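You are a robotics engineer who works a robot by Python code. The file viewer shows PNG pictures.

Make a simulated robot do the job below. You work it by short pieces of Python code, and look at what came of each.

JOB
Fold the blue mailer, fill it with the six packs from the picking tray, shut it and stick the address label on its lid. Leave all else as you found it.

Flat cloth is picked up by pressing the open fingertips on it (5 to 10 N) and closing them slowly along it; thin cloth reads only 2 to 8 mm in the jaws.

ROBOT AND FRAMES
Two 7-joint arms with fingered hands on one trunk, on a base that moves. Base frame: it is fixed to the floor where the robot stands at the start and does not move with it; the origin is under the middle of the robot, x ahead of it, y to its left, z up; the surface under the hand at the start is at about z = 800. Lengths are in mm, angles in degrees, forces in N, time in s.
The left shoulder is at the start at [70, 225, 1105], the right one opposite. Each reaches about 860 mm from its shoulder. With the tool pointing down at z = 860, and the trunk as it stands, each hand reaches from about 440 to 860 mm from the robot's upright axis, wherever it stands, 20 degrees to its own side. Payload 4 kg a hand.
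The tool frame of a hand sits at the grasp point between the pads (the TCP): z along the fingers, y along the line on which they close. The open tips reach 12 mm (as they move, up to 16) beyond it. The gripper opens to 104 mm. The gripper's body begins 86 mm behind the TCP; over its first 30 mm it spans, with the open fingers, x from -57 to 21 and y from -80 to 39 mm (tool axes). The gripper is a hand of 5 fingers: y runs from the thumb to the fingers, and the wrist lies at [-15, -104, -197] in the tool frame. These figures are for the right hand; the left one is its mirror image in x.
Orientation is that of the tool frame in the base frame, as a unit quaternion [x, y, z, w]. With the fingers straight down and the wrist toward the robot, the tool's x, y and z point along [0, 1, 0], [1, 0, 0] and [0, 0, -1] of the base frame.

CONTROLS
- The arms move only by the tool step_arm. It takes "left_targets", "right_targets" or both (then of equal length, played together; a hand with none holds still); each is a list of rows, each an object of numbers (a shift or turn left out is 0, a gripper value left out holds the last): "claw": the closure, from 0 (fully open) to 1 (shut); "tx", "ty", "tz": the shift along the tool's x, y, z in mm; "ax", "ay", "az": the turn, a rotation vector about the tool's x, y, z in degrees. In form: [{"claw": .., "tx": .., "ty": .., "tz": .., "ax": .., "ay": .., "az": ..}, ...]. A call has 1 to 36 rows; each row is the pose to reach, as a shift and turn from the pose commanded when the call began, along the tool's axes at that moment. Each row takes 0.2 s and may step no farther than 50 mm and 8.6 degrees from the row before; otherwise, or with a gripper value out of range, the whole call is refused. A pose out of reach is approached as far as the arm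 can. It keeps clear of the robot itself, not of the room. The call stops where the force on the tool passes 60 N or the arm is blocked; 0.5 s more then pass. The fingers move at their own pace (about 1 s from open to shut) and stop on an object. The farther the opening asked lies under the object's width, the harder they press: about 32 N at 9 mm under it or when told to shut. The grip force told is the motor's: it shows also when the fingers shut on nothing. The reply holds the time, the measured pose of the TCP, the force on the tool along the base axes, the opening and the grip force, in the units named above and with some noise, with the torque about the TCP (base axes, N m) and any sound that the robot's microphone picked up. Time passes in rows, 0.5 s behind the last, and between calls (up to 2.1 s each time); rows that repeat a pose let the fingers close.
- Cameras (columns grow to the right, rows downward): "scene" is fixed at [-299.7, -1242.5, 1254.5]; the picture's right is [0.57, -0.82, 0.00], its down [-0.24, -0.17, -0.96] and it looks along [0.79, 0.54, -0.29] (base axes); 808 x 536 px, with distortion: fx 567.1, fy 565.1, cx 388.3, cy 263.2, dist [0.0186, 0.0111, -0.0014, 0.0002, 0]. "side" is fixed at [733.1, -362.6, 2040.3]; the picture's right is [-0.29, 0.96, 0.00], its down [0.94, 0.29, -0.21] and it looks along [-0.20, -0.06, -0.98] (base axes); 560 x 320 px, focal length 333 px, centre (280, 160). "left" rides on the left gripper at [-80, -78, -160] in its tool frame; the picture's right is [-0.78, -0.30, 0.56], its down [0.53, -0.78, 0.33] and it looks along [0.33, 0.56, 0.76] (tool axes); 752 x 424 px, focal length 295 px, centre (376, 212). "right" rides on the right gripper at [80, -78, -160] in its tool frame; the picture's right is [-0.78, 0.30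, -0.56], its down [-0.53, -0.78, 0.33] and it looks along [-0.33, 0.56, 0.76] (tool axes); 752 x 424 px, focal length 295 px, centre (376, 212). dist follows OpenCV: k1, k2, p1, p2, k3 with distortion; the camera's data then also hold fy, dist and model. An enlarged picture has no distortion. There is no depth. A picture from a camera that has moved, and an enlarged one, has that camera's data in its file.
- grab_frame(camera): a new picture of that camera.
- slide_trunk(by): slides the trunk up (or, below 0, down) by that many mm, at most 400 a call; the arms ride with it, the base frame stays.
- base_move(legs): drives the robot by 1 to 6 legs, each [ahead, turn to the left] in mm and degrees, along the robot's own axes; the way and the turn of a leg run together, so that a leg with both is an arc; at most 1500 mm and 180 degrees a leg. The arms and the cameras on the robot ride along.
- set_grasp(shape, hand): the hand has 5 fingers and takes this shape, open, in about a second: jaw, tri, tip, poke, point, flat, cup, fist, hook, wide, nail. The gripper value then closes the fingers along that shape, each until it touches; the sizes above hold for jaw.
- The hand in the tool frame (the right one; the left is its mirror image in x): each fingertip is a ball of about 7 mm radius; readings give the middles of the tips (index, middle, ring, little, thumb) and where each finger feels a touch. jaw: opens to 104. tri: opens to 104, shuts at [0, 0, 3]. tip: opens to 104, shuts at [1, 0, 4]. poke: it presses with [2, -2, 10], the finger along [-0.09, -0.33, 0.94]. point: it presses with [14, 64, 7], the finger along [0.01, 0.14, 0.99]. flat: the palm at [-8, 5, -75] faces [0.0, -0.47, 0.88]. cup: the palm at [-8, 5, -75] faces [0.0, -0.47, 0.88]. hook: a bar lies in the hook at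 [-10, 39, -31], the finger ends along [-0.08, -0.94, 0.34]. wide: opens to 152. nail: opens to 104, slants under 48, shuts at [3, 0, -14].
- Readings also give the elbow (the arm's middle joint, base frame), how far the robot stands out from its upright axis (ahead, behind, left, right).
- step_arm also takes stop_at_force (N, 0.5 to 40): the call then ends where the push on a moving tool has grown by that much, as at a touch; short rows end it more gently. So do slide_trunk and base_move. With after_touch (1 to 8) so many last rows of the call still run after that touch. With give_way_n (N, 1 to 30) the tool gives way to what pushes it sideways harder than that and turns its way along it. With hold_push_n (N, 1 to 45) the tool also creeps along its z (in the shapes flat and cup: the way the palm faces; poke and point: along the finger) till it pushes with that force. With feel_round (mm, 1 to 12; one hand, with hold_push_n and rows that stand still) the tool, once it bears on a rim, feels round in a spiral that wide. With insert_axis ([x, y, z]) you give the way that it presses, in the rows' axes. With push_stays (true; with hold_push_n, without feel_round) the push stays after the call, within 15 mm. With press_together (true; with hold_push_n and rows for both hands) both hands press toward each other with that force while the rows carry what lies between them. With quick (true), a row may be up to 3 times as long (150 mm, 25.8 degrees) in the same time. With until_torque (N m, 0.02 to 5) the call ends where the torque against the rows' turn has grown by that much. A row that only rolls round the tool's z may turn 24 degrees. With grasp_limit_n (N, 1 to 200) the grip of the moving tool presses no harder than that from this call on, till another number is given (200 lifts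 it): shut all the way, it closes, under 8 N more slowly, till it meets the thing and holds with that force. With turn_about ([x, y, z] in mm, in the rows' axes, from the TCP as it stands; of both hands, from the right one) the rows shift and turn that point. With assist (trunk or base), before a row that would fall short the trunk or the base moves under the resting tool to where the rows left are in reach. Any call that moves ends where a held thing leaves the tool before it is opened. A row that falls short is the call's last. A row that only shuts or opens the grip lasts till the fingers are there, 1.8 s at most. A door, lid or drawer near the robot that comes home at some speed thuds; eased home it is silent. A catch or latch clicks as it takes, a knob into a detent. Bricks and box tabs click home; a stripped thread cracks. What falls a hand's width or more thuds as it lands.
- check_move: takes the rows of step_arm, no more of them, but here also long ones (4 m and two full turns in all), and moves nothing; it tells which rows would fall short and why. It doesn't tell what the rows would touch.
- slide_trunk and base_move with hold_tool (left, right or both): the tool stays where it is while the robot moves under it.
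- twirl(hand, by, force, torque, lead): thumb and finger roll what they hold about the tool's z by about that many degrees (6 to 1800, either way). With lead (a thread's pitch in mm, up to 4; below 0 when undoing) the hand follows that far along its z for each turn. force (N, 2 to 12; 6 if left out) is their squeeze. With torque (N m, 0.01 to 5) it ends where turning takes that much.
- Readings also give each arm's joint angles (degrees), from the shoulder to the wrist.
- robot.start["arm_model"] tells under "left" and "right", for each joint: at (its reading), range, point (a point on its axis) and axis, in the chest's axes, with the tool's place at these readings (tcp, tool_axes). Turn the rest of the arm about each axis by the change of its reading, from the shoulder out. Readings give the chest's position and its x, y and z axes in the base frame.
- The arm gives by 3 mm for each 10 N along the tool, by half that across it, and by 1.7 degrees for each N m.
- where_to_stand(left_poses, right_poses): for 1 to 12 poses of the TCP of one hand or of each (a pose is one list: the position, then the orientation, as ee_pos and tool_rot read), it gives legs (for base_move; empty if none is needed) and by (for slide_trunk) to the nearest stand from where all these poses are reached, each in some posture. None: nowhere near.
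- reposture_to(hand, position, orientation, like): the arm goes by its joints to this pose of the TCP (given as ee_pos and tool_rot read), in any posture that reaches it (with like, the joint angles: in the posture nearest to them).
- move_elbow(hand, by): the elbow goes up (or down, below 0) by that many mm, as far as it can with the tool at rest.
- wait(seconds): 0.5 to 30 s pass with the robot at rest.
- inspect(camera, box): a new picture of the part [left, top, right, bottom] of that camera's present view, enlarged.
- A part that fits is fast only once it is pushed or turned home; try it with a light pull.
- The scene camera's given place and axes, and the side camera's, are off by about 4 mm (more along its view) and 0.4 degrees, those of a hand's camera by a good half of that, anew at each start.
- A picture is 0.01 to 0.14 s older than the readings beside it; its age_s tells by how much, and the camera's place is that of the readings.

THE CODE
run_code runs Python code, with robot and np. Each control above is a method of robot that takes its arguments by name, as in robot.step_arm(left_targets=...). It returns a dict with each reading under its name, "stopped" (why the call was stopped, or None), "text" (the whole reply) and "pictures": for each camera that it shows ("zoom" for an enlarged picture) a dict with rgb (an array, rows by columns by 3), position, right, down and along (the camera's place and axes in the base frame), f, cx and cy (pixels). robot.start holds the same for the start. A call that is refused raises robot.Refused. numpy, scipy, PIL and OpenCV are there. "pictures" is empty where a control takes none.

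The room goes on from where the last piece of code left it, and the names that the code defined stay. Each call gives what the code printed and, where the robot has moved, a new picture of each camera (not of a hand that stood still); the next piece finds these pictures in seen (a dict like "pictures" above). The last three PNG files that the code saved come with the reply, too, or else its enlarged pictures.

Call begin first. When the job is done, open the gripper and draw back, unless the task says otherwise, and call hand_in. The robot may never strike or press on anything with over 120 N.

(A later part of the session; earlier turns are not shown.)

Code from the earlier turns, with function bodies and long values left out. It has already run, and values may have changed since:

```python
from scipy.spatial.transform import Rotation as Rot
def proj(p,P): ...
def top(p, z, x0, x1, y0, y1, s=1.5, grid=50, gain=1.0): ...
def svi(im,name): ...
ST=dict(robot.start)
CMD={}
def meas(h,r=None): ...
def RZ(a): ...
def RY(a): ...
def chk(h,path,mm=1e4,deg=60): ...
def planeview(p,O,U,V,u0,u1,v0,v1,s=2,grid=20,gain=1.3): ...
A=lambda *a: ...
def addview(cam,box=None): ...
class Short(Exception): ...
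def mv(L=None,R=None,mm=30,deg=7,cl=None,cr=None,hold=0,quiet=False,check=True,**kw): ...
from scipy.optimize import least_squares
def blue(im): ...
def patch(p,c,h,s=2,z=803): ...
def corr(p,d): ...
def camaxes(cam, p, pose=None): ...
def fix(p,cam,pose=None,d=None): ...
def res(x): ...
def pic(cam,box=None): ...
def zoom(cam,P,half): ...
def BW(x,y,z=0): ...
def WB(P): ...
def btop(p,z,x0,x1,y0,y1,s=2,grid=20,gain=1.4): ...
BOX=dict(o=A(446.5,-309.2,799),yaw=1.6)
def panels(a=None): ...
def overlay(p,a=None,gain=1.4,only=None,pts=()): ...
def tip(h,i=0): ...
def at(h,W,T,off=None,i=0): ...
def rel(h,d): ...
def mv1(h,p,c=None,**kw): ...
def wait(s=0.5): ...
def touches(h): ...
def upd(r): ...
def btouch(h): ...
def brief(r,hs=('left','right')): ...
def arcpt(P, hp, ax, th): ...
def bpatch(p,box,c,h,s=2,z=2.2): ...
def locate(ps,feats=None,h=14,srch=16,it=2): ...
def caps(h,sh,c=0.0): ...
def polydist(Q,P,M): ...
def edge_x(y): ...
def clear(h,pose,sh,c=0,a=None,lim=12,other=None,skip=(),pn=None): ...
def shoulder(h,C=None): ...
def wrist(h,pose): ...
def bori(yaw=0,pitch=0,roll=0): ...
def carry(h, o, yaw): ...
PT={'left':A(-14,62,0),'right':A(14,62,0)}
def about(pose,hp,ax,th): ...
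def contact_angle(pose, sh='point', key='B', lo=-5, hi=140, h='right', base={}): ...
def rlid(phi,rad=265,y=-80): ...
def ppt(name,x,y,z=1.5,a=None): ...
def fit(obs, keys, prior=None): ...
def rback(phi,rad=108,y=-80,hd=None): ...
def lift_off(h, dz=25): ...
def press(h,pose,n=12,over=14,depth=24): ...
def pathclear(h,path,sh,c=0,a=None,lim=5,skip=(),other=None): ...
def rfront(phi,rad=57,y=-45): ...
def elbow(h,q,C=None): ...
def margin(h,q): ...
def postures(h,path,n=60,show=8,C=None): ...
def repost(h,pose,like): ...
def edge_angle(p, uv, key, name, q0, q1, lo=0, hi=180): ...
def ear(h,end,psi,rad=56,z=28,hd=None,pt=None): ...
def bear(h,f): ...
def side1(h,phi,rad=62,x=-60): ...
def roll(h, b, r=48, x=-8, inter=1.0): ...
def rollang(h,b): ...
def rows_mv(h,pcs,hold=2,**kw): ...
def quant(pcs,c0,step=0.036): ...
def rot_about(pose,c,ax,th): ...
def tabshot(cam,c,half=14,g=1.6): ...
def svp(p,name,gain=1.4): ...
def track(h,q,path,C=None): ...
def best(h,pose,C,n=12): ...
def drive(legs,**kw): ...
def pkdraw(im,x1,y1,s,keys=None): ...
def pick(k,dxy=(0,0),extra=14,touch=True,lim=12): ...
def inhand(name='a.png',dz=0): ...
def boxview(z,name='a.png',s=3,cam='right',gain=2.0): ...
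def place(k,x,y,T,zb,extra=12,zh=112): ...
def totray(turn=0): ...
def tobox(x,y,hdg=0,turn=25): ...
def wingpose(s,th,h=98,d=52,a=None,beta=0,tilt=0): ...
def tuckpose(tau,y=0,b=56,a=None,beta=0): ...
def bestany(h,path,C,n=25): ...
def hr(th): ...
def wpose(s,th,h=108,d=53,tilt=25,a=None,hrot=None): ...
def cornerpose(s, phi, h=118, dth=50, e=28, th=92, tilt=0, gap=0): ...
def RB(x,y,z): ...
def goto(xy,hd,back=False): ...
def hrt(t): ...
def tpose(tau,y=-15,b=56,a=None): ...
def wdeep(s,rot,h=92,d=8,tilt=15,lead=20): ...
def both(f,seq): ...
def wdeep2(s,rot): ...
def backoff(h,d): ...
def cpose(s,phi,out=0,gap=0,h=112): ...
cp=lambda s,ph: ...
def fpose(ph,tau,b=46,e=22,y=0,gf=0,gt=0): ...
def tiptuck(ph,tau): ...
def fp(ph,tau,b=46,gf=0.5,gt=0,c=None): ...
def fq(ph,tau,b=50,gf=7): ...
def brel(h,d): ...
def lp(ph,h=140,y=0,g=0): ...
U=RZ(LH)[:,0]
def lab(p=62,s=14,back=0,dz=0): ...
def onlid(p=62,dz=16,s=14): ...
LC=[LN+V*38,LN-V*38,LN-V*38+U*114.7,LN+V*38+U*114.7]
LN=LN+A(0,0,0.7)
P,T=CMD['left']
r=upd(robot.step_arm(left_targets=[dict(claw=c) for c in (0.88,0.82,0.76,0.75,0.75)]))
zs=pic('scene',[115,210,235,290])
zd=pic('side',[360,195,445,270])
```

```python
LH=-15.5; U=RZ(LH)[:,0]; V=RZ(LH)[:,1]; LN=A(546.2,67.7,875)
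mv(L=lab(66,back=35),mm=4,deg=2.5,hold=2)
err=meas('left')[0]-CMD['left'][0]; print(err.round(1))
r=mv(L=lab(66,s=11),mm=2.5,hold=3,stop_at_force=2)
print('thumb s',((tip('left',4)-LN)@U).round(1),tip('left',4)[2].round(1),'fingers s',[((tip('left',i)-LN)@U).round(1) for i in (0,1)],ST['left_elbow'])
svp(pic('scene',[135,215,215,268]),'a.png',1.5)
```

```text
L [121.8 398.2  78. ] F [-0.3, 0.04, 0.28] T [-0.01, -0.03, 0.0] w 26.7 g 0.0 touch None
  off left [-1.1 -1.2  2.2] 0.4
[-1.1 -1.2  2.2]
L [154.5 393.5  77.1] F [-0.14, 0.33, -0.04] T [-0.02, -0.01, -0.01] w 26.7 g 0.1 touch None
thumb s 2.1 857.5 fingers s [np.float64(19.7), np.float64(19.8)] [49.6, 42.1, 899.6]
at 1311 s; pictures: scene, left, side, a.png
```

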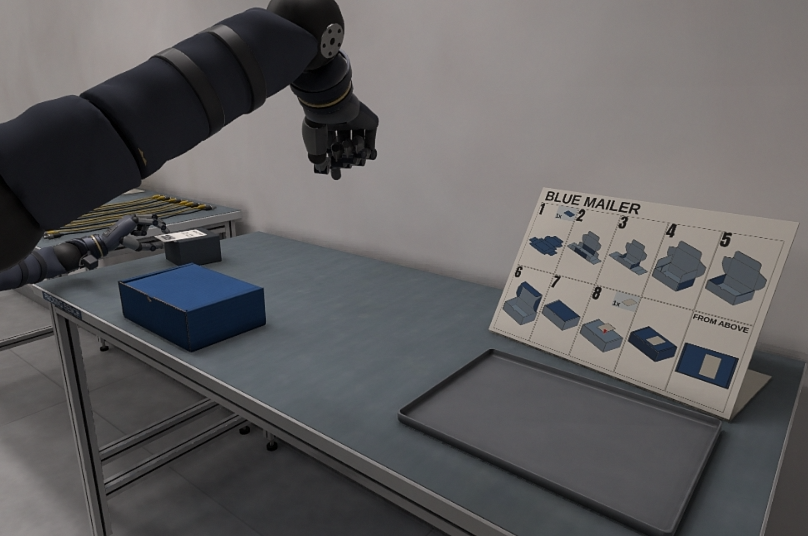

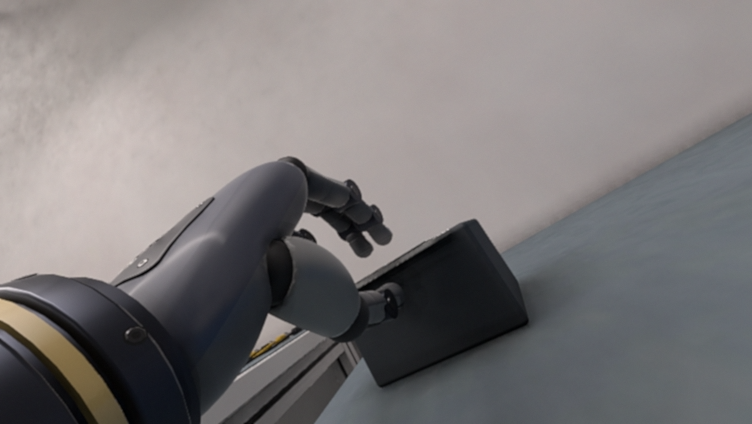

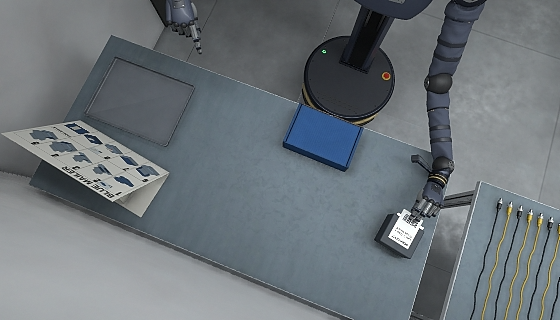

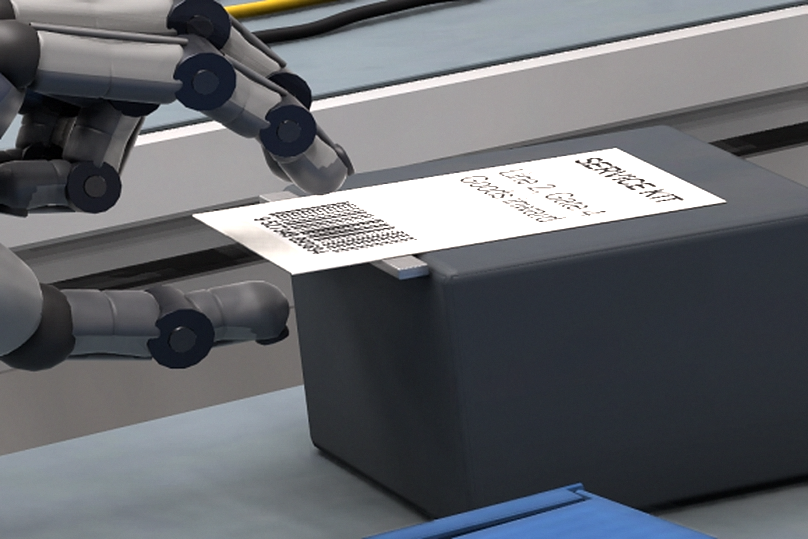

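```python
r=mv(L=lab(66,s=14,dz=-0.5),mm=1.5,hold=2,stop_at_force=2,quiet=True)
r=upd(robot.step_arm(left_targets=[dict(claw=c) for c in (0.8,0.85,0.9,0.95,1,1,1,1)],grasp_limit_n=20)); brief(r,['left']); print(r.get('left_touch'),ST['left_fingertips'])
P,T=CMD['left']
for dz in (3,8):
    r=mv(L=(P+A(0,0,dz),T),mm=1,hold=3,stop_at_force=9); print(r.get('left_touch'))
    if r['stopped']: break
svp(pic('scene',[135,215,215,268]),'a.png',1.5)
```

```text
L [157.5 392.5  78.2] F [0.01, -0.09, 0.44] T [-0.03, -0.18, 0.02] w 4.6 g 19.9 touch [[160.4, 383.4, 79.5], [167.3, 395.8, 78.6], None, None, [155.2, 391.5, 78.5]]
[[-8.5, 2.9, 3.5], [4.9, 4.0, 8.2], None, None, [-1.3, -0.6, -2.1]] [[-8.6, 5.8, 3.0], [8.7, 6.3, 1.2], [24.7, -5.2, -64.3], [36.3, -7.4, -69.3], [-0.8, -4.6, 1.4]]
L [157.6 392.8  80.6] F [0.17, -0.13, 1.2] T [-0.05, -0.12, -0.01] w 4.7 g 19.9 touch [[160.1, 382.7, 81.3], [168.0, 394.4, 80.5], None, None, [157.7, 392.1, 80.8]]
[[-9.5, 2.3, 3.5], [3.3, 3.9, 9.2], None, None, [-0.7, 0.3, 0.1]]
L [156.3 393.2  83.6] F [0.6, -0.32, 1.15] T [-0.01, -0.12, -0.03] w 5.4 g 20.3 touch [[159.5, 384.4, 83.6], [164.6, 399.6, 83.5], None, None, [156.0, 393.0, 83.3]]
[[-8.1, 1.8, 4.2], [7.7, 2.7, 6.6], None, None, [-0.2, -0.4, -0.2]]
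at 1318 s; pictures: scene, left, side, a.png
```

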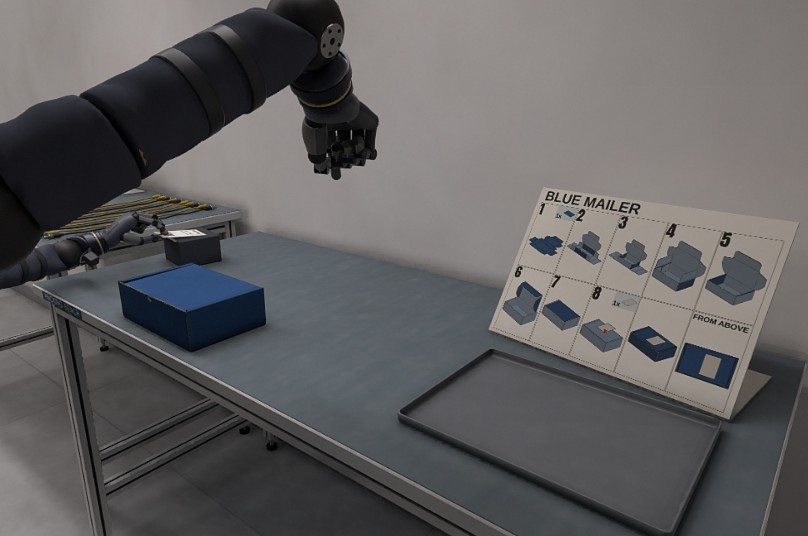

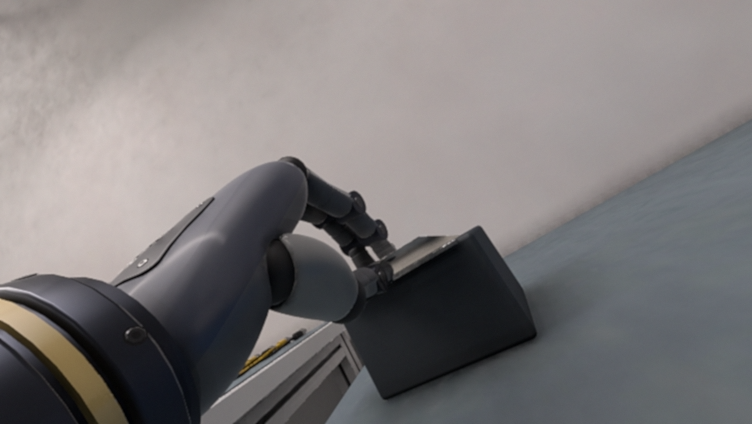

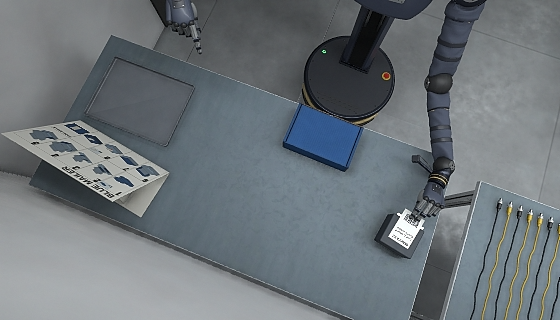

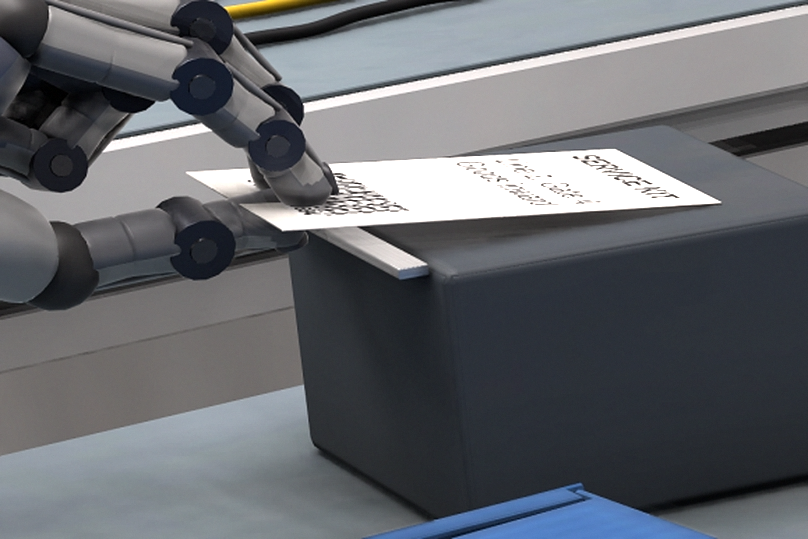

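```python
for dz,du in ((18,1),(30,3),(42,6),(60,4),(85,-10)):
    r=mv(L=(P+A(0,0,dz)+U*du,T),mm=2.5,hold=2,stop_at_force=5); print(r.get('left_touch'))
    if r['stopped']: break
zs=pic('scene',[115,175,235,265]); svp(zs,'a.png',1.5)
zd=pic('side',[365,175,455,255]); svp(zd,'b.png',1.0)
```

```text
L [155.4 391.1  93.9] F [0.43, -0.02, 0.26] T [0.02, -0.04, -0.01] w 5.8 g 19.9 touch [[157.3, 382.6, 93.9], [160.7, 399.5, 93.6], None, None, [155.3, 391.8, 95.2]]
  off left [-3.1 -2.   0.6] 0.5
[[-8.1, 1.3, 3.0], [9.1, 1.2, 3.6], None, None, [0.6, 1.1, -0.7]]
L [159.7 391.6 104.9] F [0.11, -0.18, 0.18] T [-0.02, -0.05, 0.01] w 5.9 g 20.4 touch [[162.6, 383.3, 106.8], [163.9, 401.0, 106.7], None, None, [160.3, 391.8, 105.3]]
[[-7.7, 3.4, 3.1], [10.0, 2.6, 1.6], None, None, [0.3, 0.6, 0.3]]
L [163.6 392.5 118.6] F [-0.02, -0.08, 0.02] T [0.0, -0.03, 0.02] w 2.9 g 19.8 touch [[165.6, 382.8, 119.8], [167.5, 400.8, 119.6], None, None, [165.4, 392.0, 119.0]]
[[-9.2, 2.5, 2.8], [8.8, 1.9, 1.8], None, None, [-0.2, 1.1, 1.5]]
L [160.2 393.1 136.5] F [-0.19, 0.36, -0.58] T [-0.01, -0.01, -0.01] w 2.9 g 19.6 touch [[162.5, 383.7, 137.5], [165.3, 401.5, 137.5], None, None, [161.6, 392.7, 137.2]]
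[[-8.9, 2.5, 3.1], [9.1, 2.4, 3.0], None, None, [-0.2, 1.3, 1.1]]
L [147.9 394.8 160.5] F [0.03, 0.03, -0.03] T [-0.02, 0.0, -0.02] w 3.0 g 20.1 touch [[150.5, 386.2, 161.9], [151.7, 403.0, 160.9], None, None, [149.5, 394.4, 161.4]]
[[-8.0, 2.9, 3.0], [8.7, 1.3, 2.0], None, None, [-0.1, 1.5, 1.1]]
at 1328 s; pictures: scene, left, side, a.png, b.png
```

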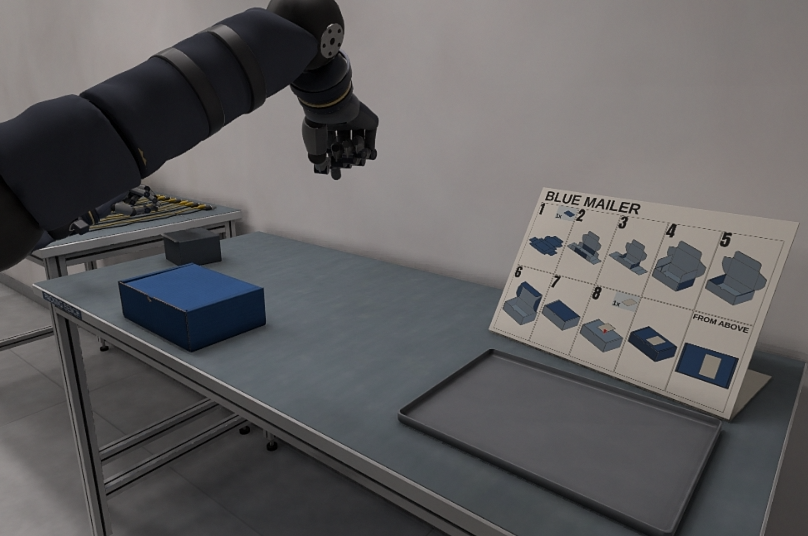

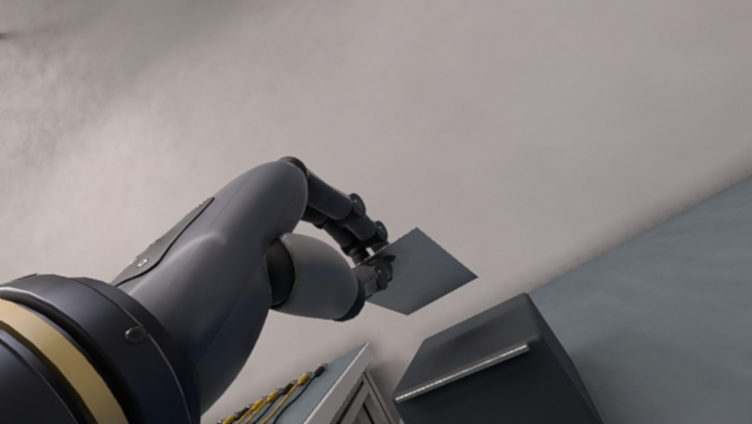

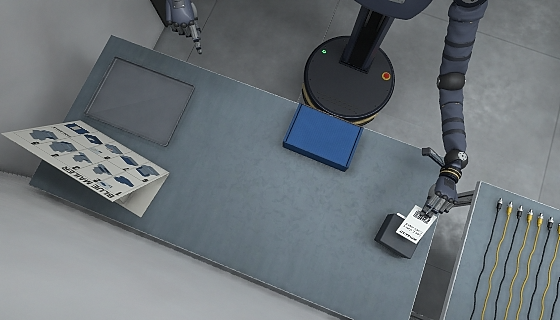

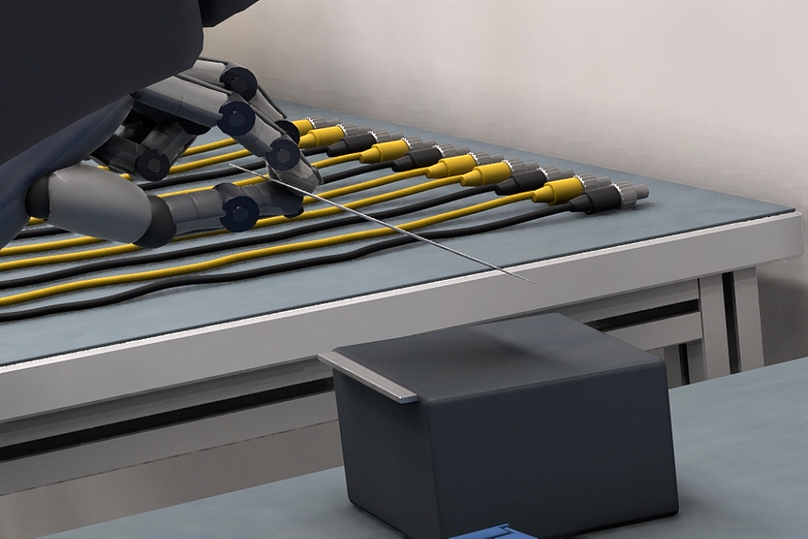

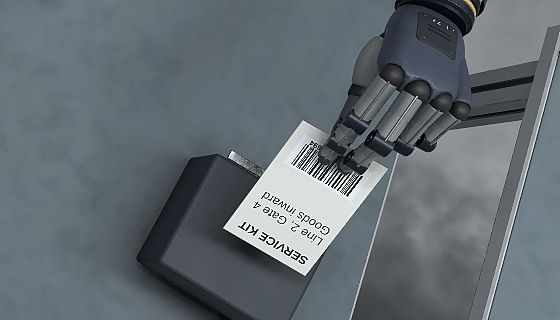

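```python
zl=zoom('left',meas('left')[0]+U*50+A(0,0,-15),85); svp(zl,'a.png',1.3)
pL=pic('left')
LQ={'nr':A(-57.3,-38,0),'nl':A(-57.3,38,0),'fr':A(57.3,-38,0),'fl':A(57.3,38,0)}
def fitlab(obs,init):
    def f(v):
        Rm=Rot.from_rotvec(v[3:]).as_matrix()@init[1]; out=[]
        for p,k,uv in obs:
            X=init[0]+v[:3]+Rm@LQ[k]; out+=list((proj(p,X)-np.array(uv))*((X-p['position'])@p['along'])/p['f'])
        return out
    s=least_squares(f,np.zeros(6)); print('res',np.hypot(*np.array(f(s.x)).reshape(-1,2).T).round(1))
    return init[0]+s.x[:3],Rot.from_rotvec(s.x[3:]).as_matrix()@init[1]
obs=[(zd,'nr',(303,121)),(zd,'nl',(387,169)),(zd,'fr',(223,227)),(zd,'fl',(306,276)),(pL,'fl',(417,228)),(pL,'fr',(478,277)),(pL,'nr',(408,315)),(zs,'fr',(534,282)),(zs,'nl',(229,164))]
Lc,LR=fitlab(obs,(meas('left')[0]+U*45+A(0,0,-15),RZ(LH)@RY(18)))
P,T=meas('left'); LT=(T.T@(Lc-P),T.T@LR); print(LT[0].round(1),LT[1].round(3),Rot.from_matrix(LR).as_euler('ZYX',degrees=True).round(1))
svi(overlay(zl,gain=1.3,only=('none',),pts=[Lc+LR@q_ for q_ in LQ.values()]),'a.png')
```

```text
res [ 6.7  3.9  2.5 11.5 16.7  4.5 10.9  4.2 10.9]
[-3.4  3.7 42.4] [[-0.205  0.62  -0.757]
 [ 0.367  0.766  0.527]
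 [ 0.907 -0.17  -0.385]] [-27.2   1.6  50.4]
at 1328 s; pictures: a.png
```

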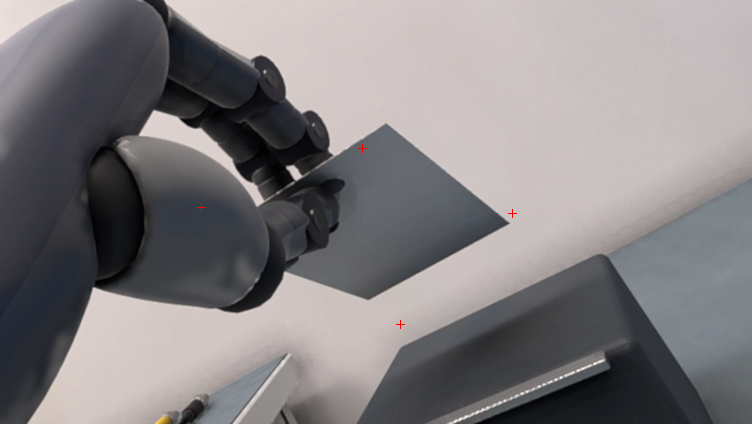

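```python
obs=[(zd,'nr',(303,121)),(zd,'nl',(387,169)),(zd,'fr',(223,227)),(zd,'fl',(306,276)),(zl,'nr',(386,124)),(zl,'fr',(509,222)),(zl,'fl',(368,299)),(zs,'fr',(534,282)),(zs,'nl',(229,164))]
Lc,LR=fitlab(obs,(meas('left')[0]+U*45+A(0,0,-15),RZ(LH)@RY(18)))
P,T=meas('left'); LT=(T.T@(Lc-P),T.T@LR); print(LT[0].round(1),LT[1].round(3),Rot.from_matrix(LR).as_euler('ZYX',degrees=True).round(1))
print('pinch in label frame',(LR.T@(P+T@A(0,1.5,2)-Lc)).round(1))
svi(overlay(zl,gain=1.3,only=('none',),pts=[Lc+LR@q_ for q_ in LQ.values()]),'a.png')
def lidz(x): return 80.5-(82-x)*0.0365
def labpose(tilt,gap=0,dx=0,dy=0,dyaw=0):
    # hand pose that puts the label's far edge on its mark, the label slanting by tilt
    Rw=RZ(BOX['yaw']+dyaw)@RY(tilt); far=BW(57+dx,-20.2+dy,lidz(57)+0.3+gap); c=far-Rw@A(57.3,0,0)
    T=Rw@LT[1].T; return (c-T@LT[0],T)
t0=Rot.from_matrix(LR).as_euler('ZYX',degrees=True)[1]
path=[(P+A(-110,-30,10),T),(BW(-40,150,185),labpose(t0)[1]),labpose(t0,50),labpose(t0,8)]
print(track('left',np.array(ST['left_joint angles']),[CMD['left']]+path)); chk('left',path+[labpose(t0,0)])
print(WB(labpose(t0)[0]),clear('left',labpose(t0),'tri',1,lim=30))
```

```text
res [1.2 0.8 1.1 1.5 0.6 0.9 0.8 1.3 1.3]
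[ 1.8 -3.  45.3] [[ 0.016  1.     0.026]
 [-0.095 -0.025  0.995]
 [ 0.995 -0.019  0.095]] [-14.3  29.1  -0.9]
pinch in label frame [-43.5  -1.1   0.3]
(19.634616498805258, array([  14.18234551,    4.41398868,  -53.00300586,  101.258361  ,
         99.61671935,   53.11496304, -100.99205317]))
every row is in reach
left fingertips at the last pose, as now bent (base frame): [[328.0, -338.0, 935.0], [328.0, -321.0, 935.0], [265.0, -296.0, 952.0], [262.0, -284.0, 954.0], [323.0, -329.0, 927.0]]
[-33.37383452 -21.26200752 128.65852919] {'thumb/F': 29}
at 1328 s; pictures: scene, side, a.png
```

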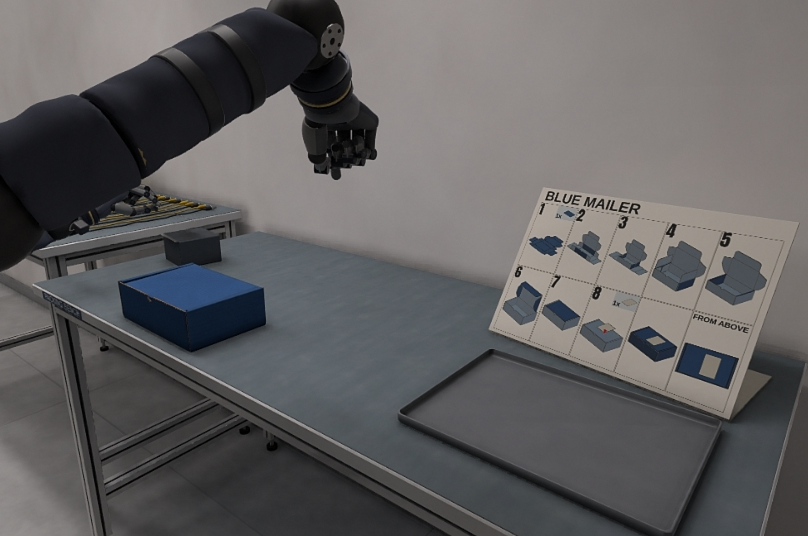

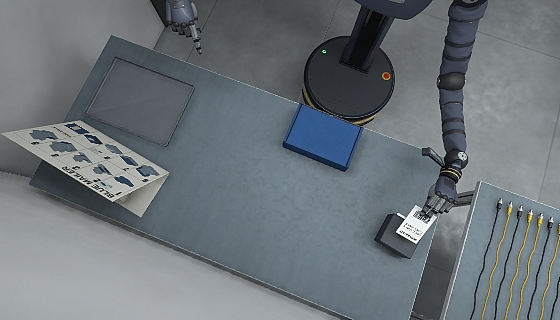

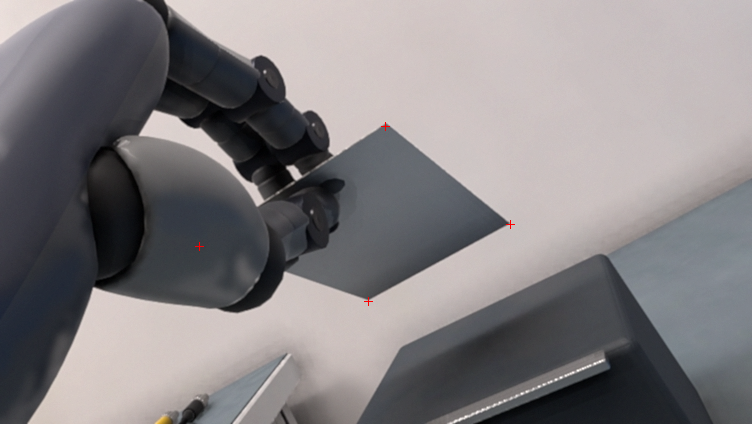

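```python
path=[(P+A(-100,-25,35),T),(BW(-40,150,205),labpose(t0)[1]),labpose(t0,70)]
mv(L=path,mm=12,deg=3,hold=3)
print(ST['left_joint angles'],ST['left_elbow'])
r=mv(L=labpose(t0,10),mm=5,hold=3,stop_at_force=2)
zd=pic('side',[270,95,375,180]); zs=pic('scene',[100,225,290,352]); zl=zoom('left',BW(10,-20,100),90)
P,T=meas('left'); pts=[P+T@(LT[0]+LT[1]@q_) for q_ in LQ.values()]; tgt=[BW(x,y,lidz(x)) for x in(-57.3,57.3) for y in(17.8,-58.2)]
svi(overlay(zd,gain=1.2,only=('lid','F'),pts=pts+tgt),'a.png'); svi(overlay(zs,gain=1.4,only=('lid','F'),pts=pts+tgt),'b.png'); svi(overlay(zl,gain=1.5,only=('lid','F'),pts=pts+tgt),'c.png')
```

```text
L [-35.6 -22.1 199.4] F [-0.02, 0.06, -0.11] T [-0.02, -0.01, 0.02] w 3.0 g 20.2 touch [[-33.4, -31.1, 200.6], [-32.7, -13.6, 201.5], None, None, [-33.5, -22.5, 200.5]]
  off left [-2.3 -0.6  0.7] 0.3
[20.5, 5.1, -55.0, 109.2, 111.2, 58.6, -112.7] [-5.9, -19.2, 864.9]
L [-33.6 -22.9 139. ] F [0.1, 0.2, 0.14] T [0.02, 0.0, -0.02] w 3.0 g 19.9 touch [[-30.9, -31.1, 140.6], [-30.8, -14.1, 140.7], None, None, [-30.9, -23.4, 140.2]]
at 1342 s; pictures: scene, left, side, a.png, b.png, c.png
```

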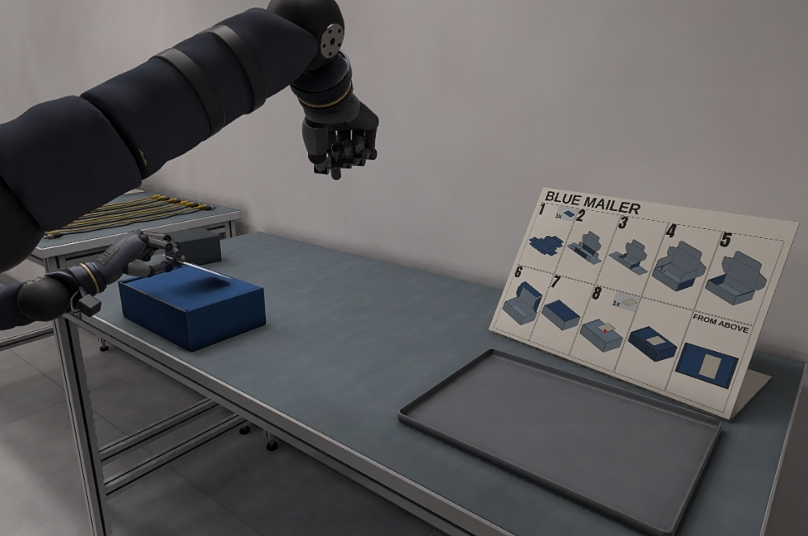

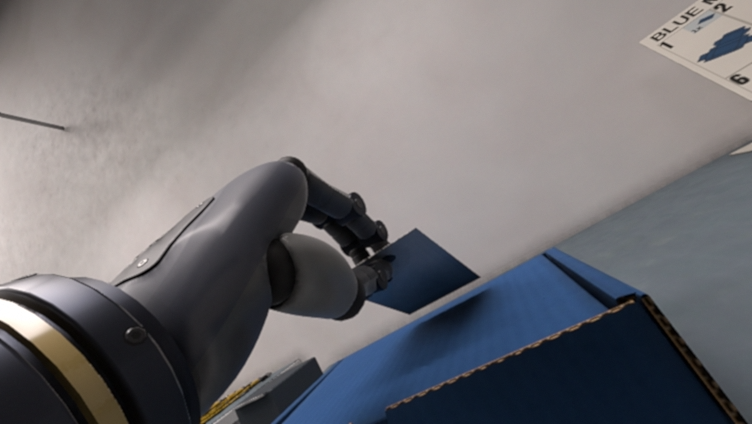

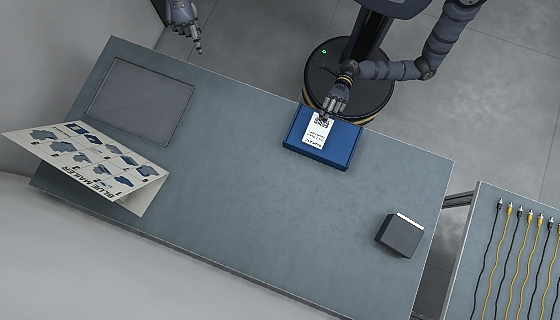

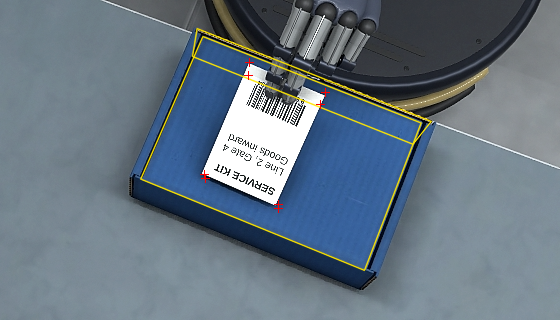

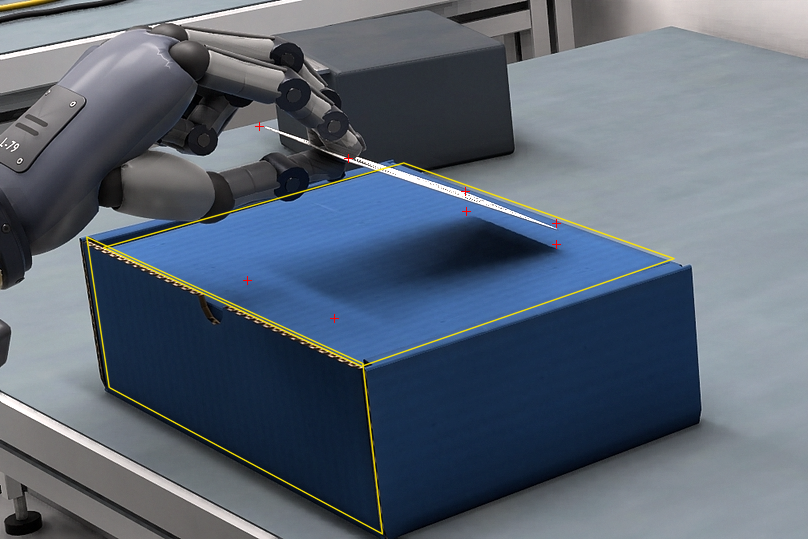

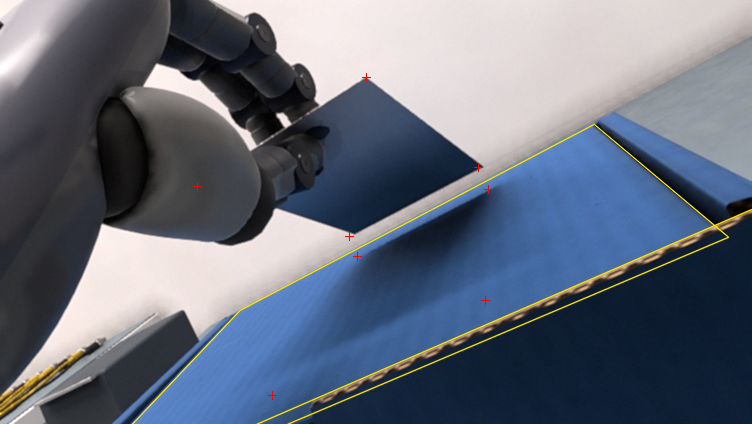

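```python
zd=pic('side',[278,98,368,176]); im=np.array(zd['rgb']); 
Rb=RZ(BOX['yaw']); svi(planeview(zd,BW(0,0,81),-Rb[:,1],-Rb[:,0],-150,150,-100,100,3,0,1.3),'a.png'); svi(planeview(zd,BW(0,0,89),-Rb[:,1],-Rb[:,0],-150,150,-100,100,3,0,1.0),'b.png')
```

```text
at 1342 s; pictures: a.png, b.png
```

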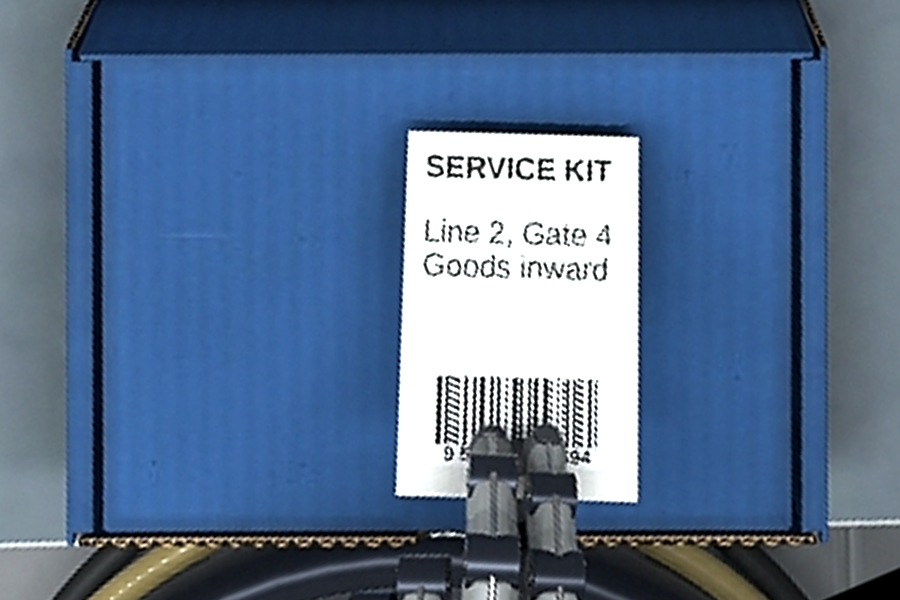

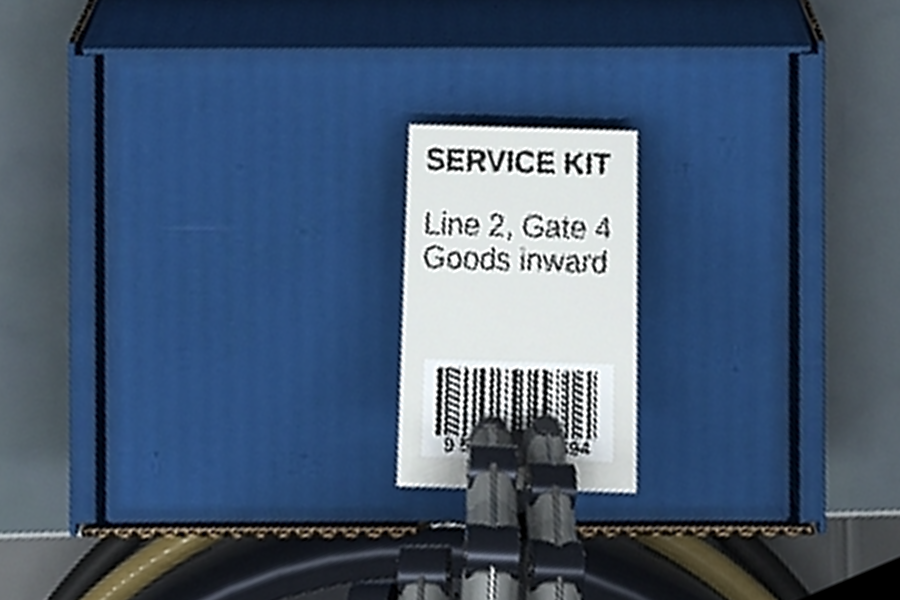

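```python
kw=dict(dy=5.3,dyaw=1.6)
r=mv(L=labpose(t0,6,**kw),mm=2,deg=1,hold=3)
base=labpose(t0,0,**kw); far=BW(57,-20.2+5.3,lidz(57)+0.3); pin0=base[0]+base[1]@A(0,1.5,2); Rr_=np.linalg.norm(pin0-far)
def low(th,dp=0):
    Rm=Rot.from_rotvec(RZ(BOX['yaw']+1.6)[:,1]*np.radians(th-t0)).as_matrix(); pin=far+Rm@(pin0-far)
    T=Rot.from_rotvec(RZ(BOX['yaw'])[:,1]*np.radians(dp)).as_matrix()@base[1]
    return (pin-T@A(0,1.5,2),T)
for th,dp in ((14,0),(12,3),(11,5),(10,7)): print(th,dp,WB(low(th,dp)[0]).round(1),clear('left',low(th,dp),'tri',0.9,lim=15))
r=mv(L=base,mm=1.5,hold=2,stop_at_force=3)
r=mv(L=[low(t) for t in (27,25,23,21)],mm=1.5,hold=3,stop_at_force=4)
zd=pic('side',[278,98,368,176]); svi(planeview(zd,BW(0,0,80),-Rb[:,1],-Rb[:,0],-150,150,-100,100,3,0,1.1),'a.png')
svp(pic('scene',[100,225,290,352]),'b.png',1.4)
```

```text
L [-32.6 -19.6 136.2] F [-0.11, -0.16, -0.26] T [0.04, -0.01, -0.02] w 3.0 g 20.7 touch [[-30.3, -27.7, 137.0], [-29.8, -10.6, 136.6], None, None, [-29.3, -19.4, 137.3]]
14 0 [-43.1 -18.8 104. ] {'thumb/F': 3, 'thumb/lid': 6, 'thumb/tuck': 8}
12 3 [-44.  -18.8 100.7] {'thumb/F': 2, 'thumb/lid': 4, 'thumb/tuck': 6}
11 5 [-44.3 -18.8  99.1] {'thumb/F': 1, 'thumb/lid': 3, 'thumb/tuck': 5}
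10 7 [-44.7 -18.8  97.5] {'thumb/F': 1, 'thumb/lid': 1, 'thumb/tuck': 5}
L [-33.9 -19.9 129.9] F [-0.08, -0.03, 0.18] T [0.02, 0.01, 0.02] w 1.7 g 20.2 touch [[-29.9, -27.7, 131.0], [-31.1, -11.6, 131.6], None, None, [-32.0, -19.8, 129.6]]
L [-39.9 -20.4 117.7] F [0.03, -0.29, 0.53] T [0.04, -0.03, 0.01] w 2.4 g 19.5 touch [[-36.2, -28.3, 117.1], [-38.1, -12.1, 117.2], None, None, [-38.6, -20.4, 118.1]]
  off left [-0.7 -1.7  1.9] 0.3
at 1348 s; pictures: scene, left, side, a.png, b.png
```

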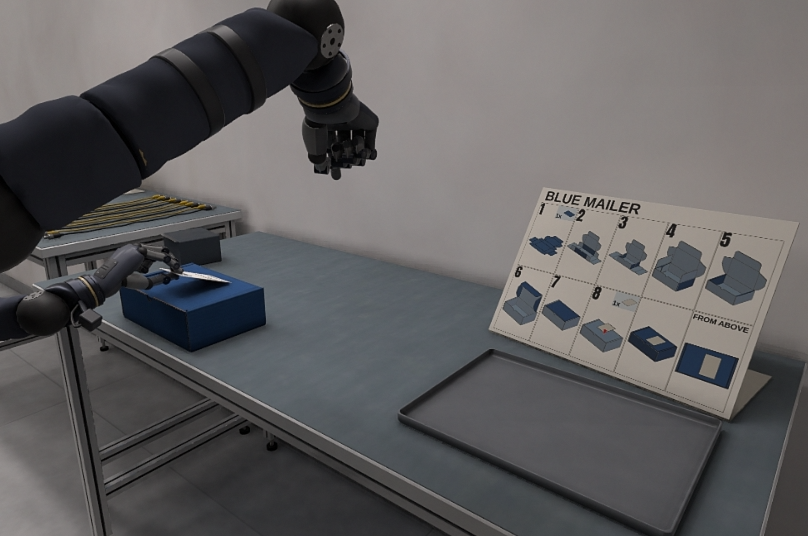

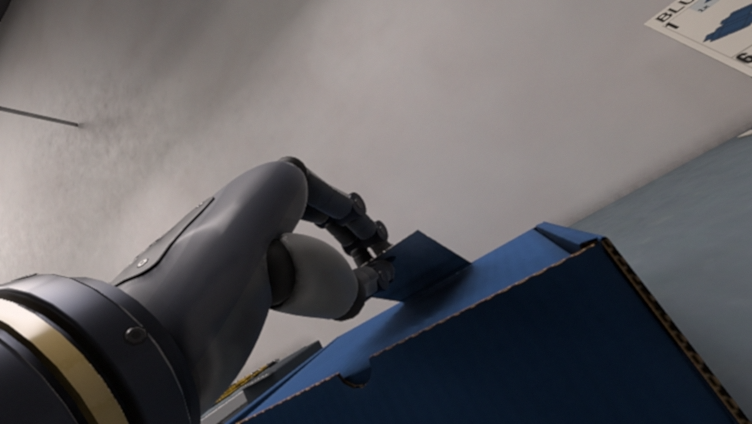

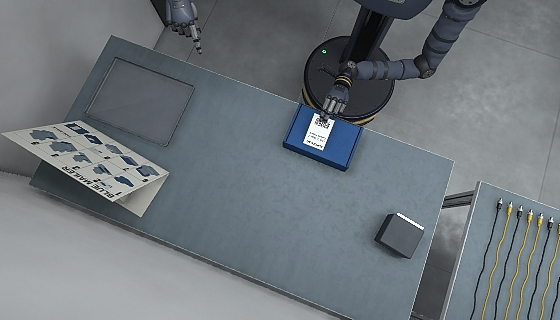

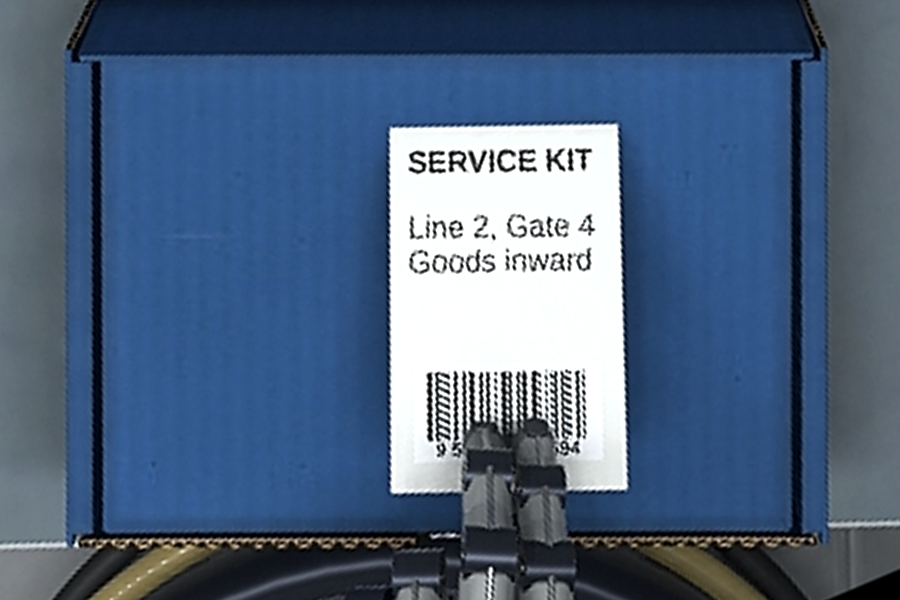

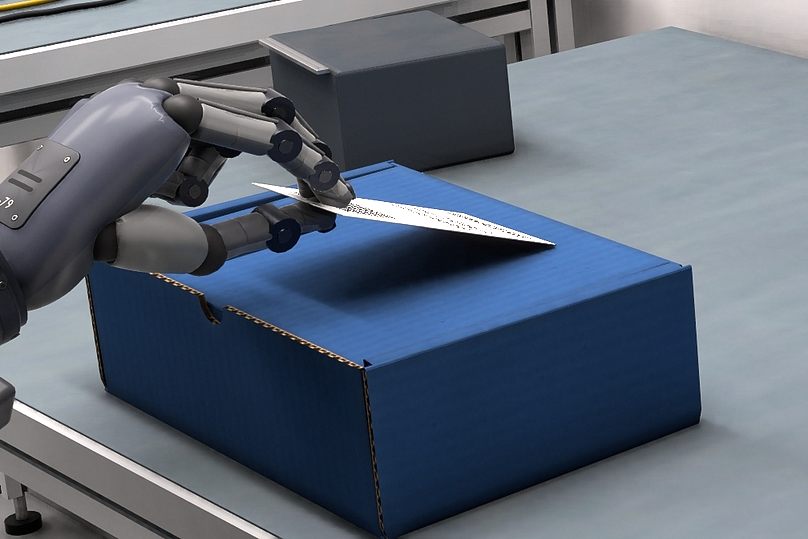

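```python
def low2(th,dp): P,T=low(th,dp); return (P+Rb@A(-0.5,-0.8,0),T)
r=mv(L=[low2(19,0.5),low2(17,1),low2(15,2),low2(13.5,3)],mm=1.5,deg=1,hold=3,stop_at_force=3.5)
Tr=bori(70,0)
def rp(x,y,z): return at('right',BW(x,y,z+7.3),Tr,PT['right'])
path=[(BW(20,-260,230),bori(55,5)),rp(52,-19,125)]
print(track('right',np.array(ST['right_joint angles']),[CMD['right']]+path+[rp(52,-19,80)]),pathclear('right',[CMD['right']]+path+[rp(52,-19,82)],'point',0,lim=10,other=(CMD['left'],'tri',1)))
mv(R=path,mm=22,deg=6,hold=3)
mv(R=rp(52,-19,93),mm=5,hold=3,stop_at_force=2)
print(WB(tip('right',0)))
svp(pic('scene',[130,235,280,335]),'b.png',1.4)
zr=zoom('right',BW(20,-20,85),90); svi(overlay(zr,gain=1.3,only=('none',),pts=tgt+[tip('right',0)-A(0,0,20)]),'a.png')
```

```text
L [-42.  -19.8 105.3] F [0.0, -0.04, 0.54] T [0.01, -0.04, 0.02] w 2.2 g 20.0 touch [[-37.4, -29.0, 106.0], [-36.8, -12.6, 103.9], None, None, [-41.6, -21.1, 104.9]]
  off left [ 1.8 -0.4  2. ] 0.4
(40.14637474394735, array([ 72.88218628,  28.42706261, -74.61106964,  67.31561191,
        96.23659575, -60.62234643, -40.02503773])) {'index/lid': 2}
R [ 40.7 -79.6 132.1] F [0.32, -0.19, -0.24] T [0.01, -0.02, 0.02] w 95.9 g 0.1 touch None
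  off right [-3.   2.8 -0.2] 0.5
R [ 40.6 -83.5 100.3] F [-0.28, -0.07, -0.01] T [-0.01, -0.03, -0.02] w 95.9 g 0.1 touch None
  off right [-3.5 -1.1  0. ] 0.5
[ 49.01319088 -19.45325734 100.3953454 ]
at 1358 s; pictures: scene, right, left, side, b.png, a.png
```

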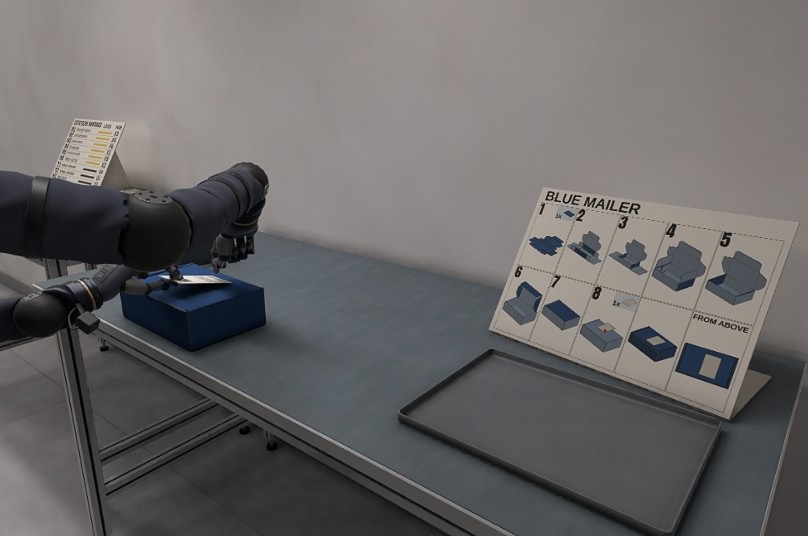

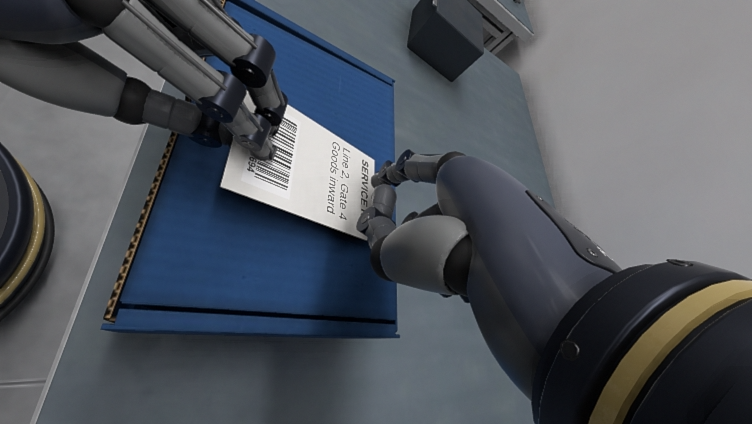

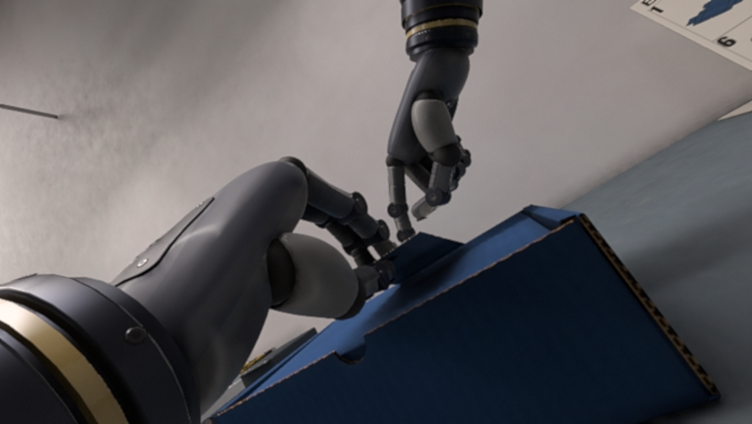

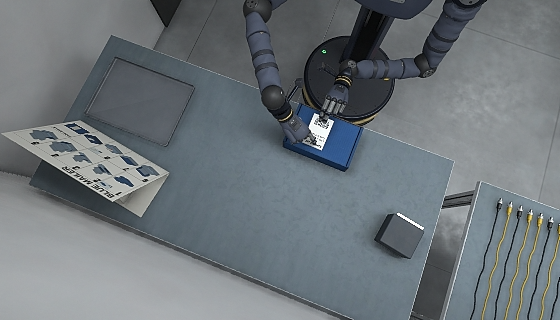

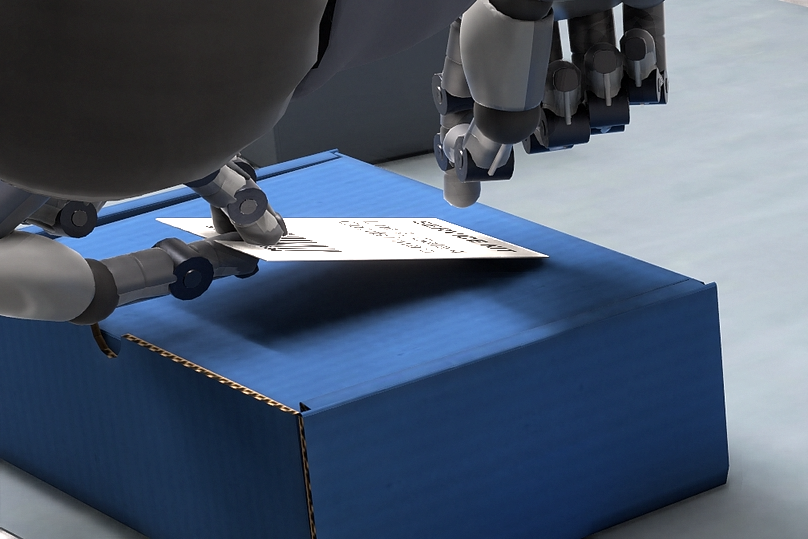

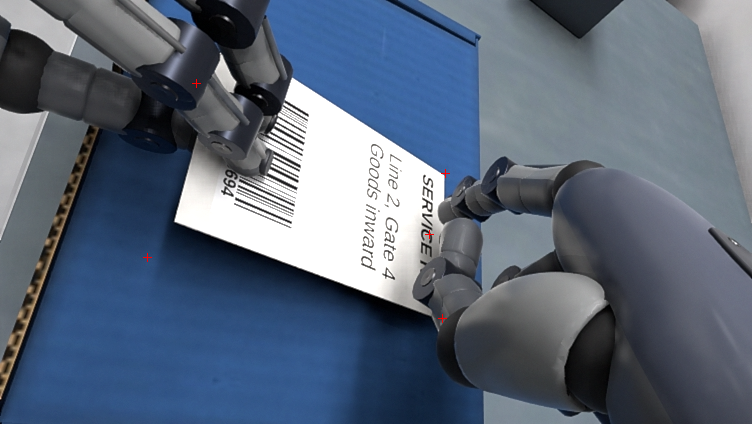

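```python
mv(R=brel('right',(2.5,0,-5)),mm=2,hold=2,quiet=True)
r=mv(R=brel('right',(0,0,-14)),mm=1,stop_at_force=1.5)
assert r['stopped']
r=mv(R=[CMD['right']]*6,hold_push_n=3,push_stays=True); brief(r,['left'])
zd=pic('side',[278,98,368,176]); svi(planeview(zd,BW(0,0,80),-Rb[:,1],-Rb[:,0],-150,150,-100,100,3,0,1.1),'a.png')
```

```text
R [ 44.2 -81.6  86.4] F [0.2, 1.1, 1.7] T [0.11, -0.02, -0.02] w 0.2 g 0.1 touch [[50.8, -18.4, 81.2], None, None, None, None]
  t 1361.9 stopped: stopped in row 10 (right hand): the force on the tool changed by as much as | 
  off right [-2.2  0.6  5.1] 0.4
R [ 43.5 -81.7  86.5] F [0.0, -0.36, 2.25] T [0.21, -0.03, -0.01] w 95.8 g 0.1 touch [[50.3, -14.5, 81.3], None, None, None, None]
  t 1363.7 stopped:  | right_still pressing with: 3
L [-42.1 -19.7 105.4] F [0.04, -0.02, 0.53] T [0.0, -0.07, -0.03] w 1.7 g 20.0 touch [[-37.4, -28.6, 105.0], [-37.0, -12.3, 105.2], None, None, [-40.4, -21.3, 105.0]]
  t 1363.7 stopped:  | right_still pressing with: 3
at 1364 s; pictures: scene, right, side, a.png
```

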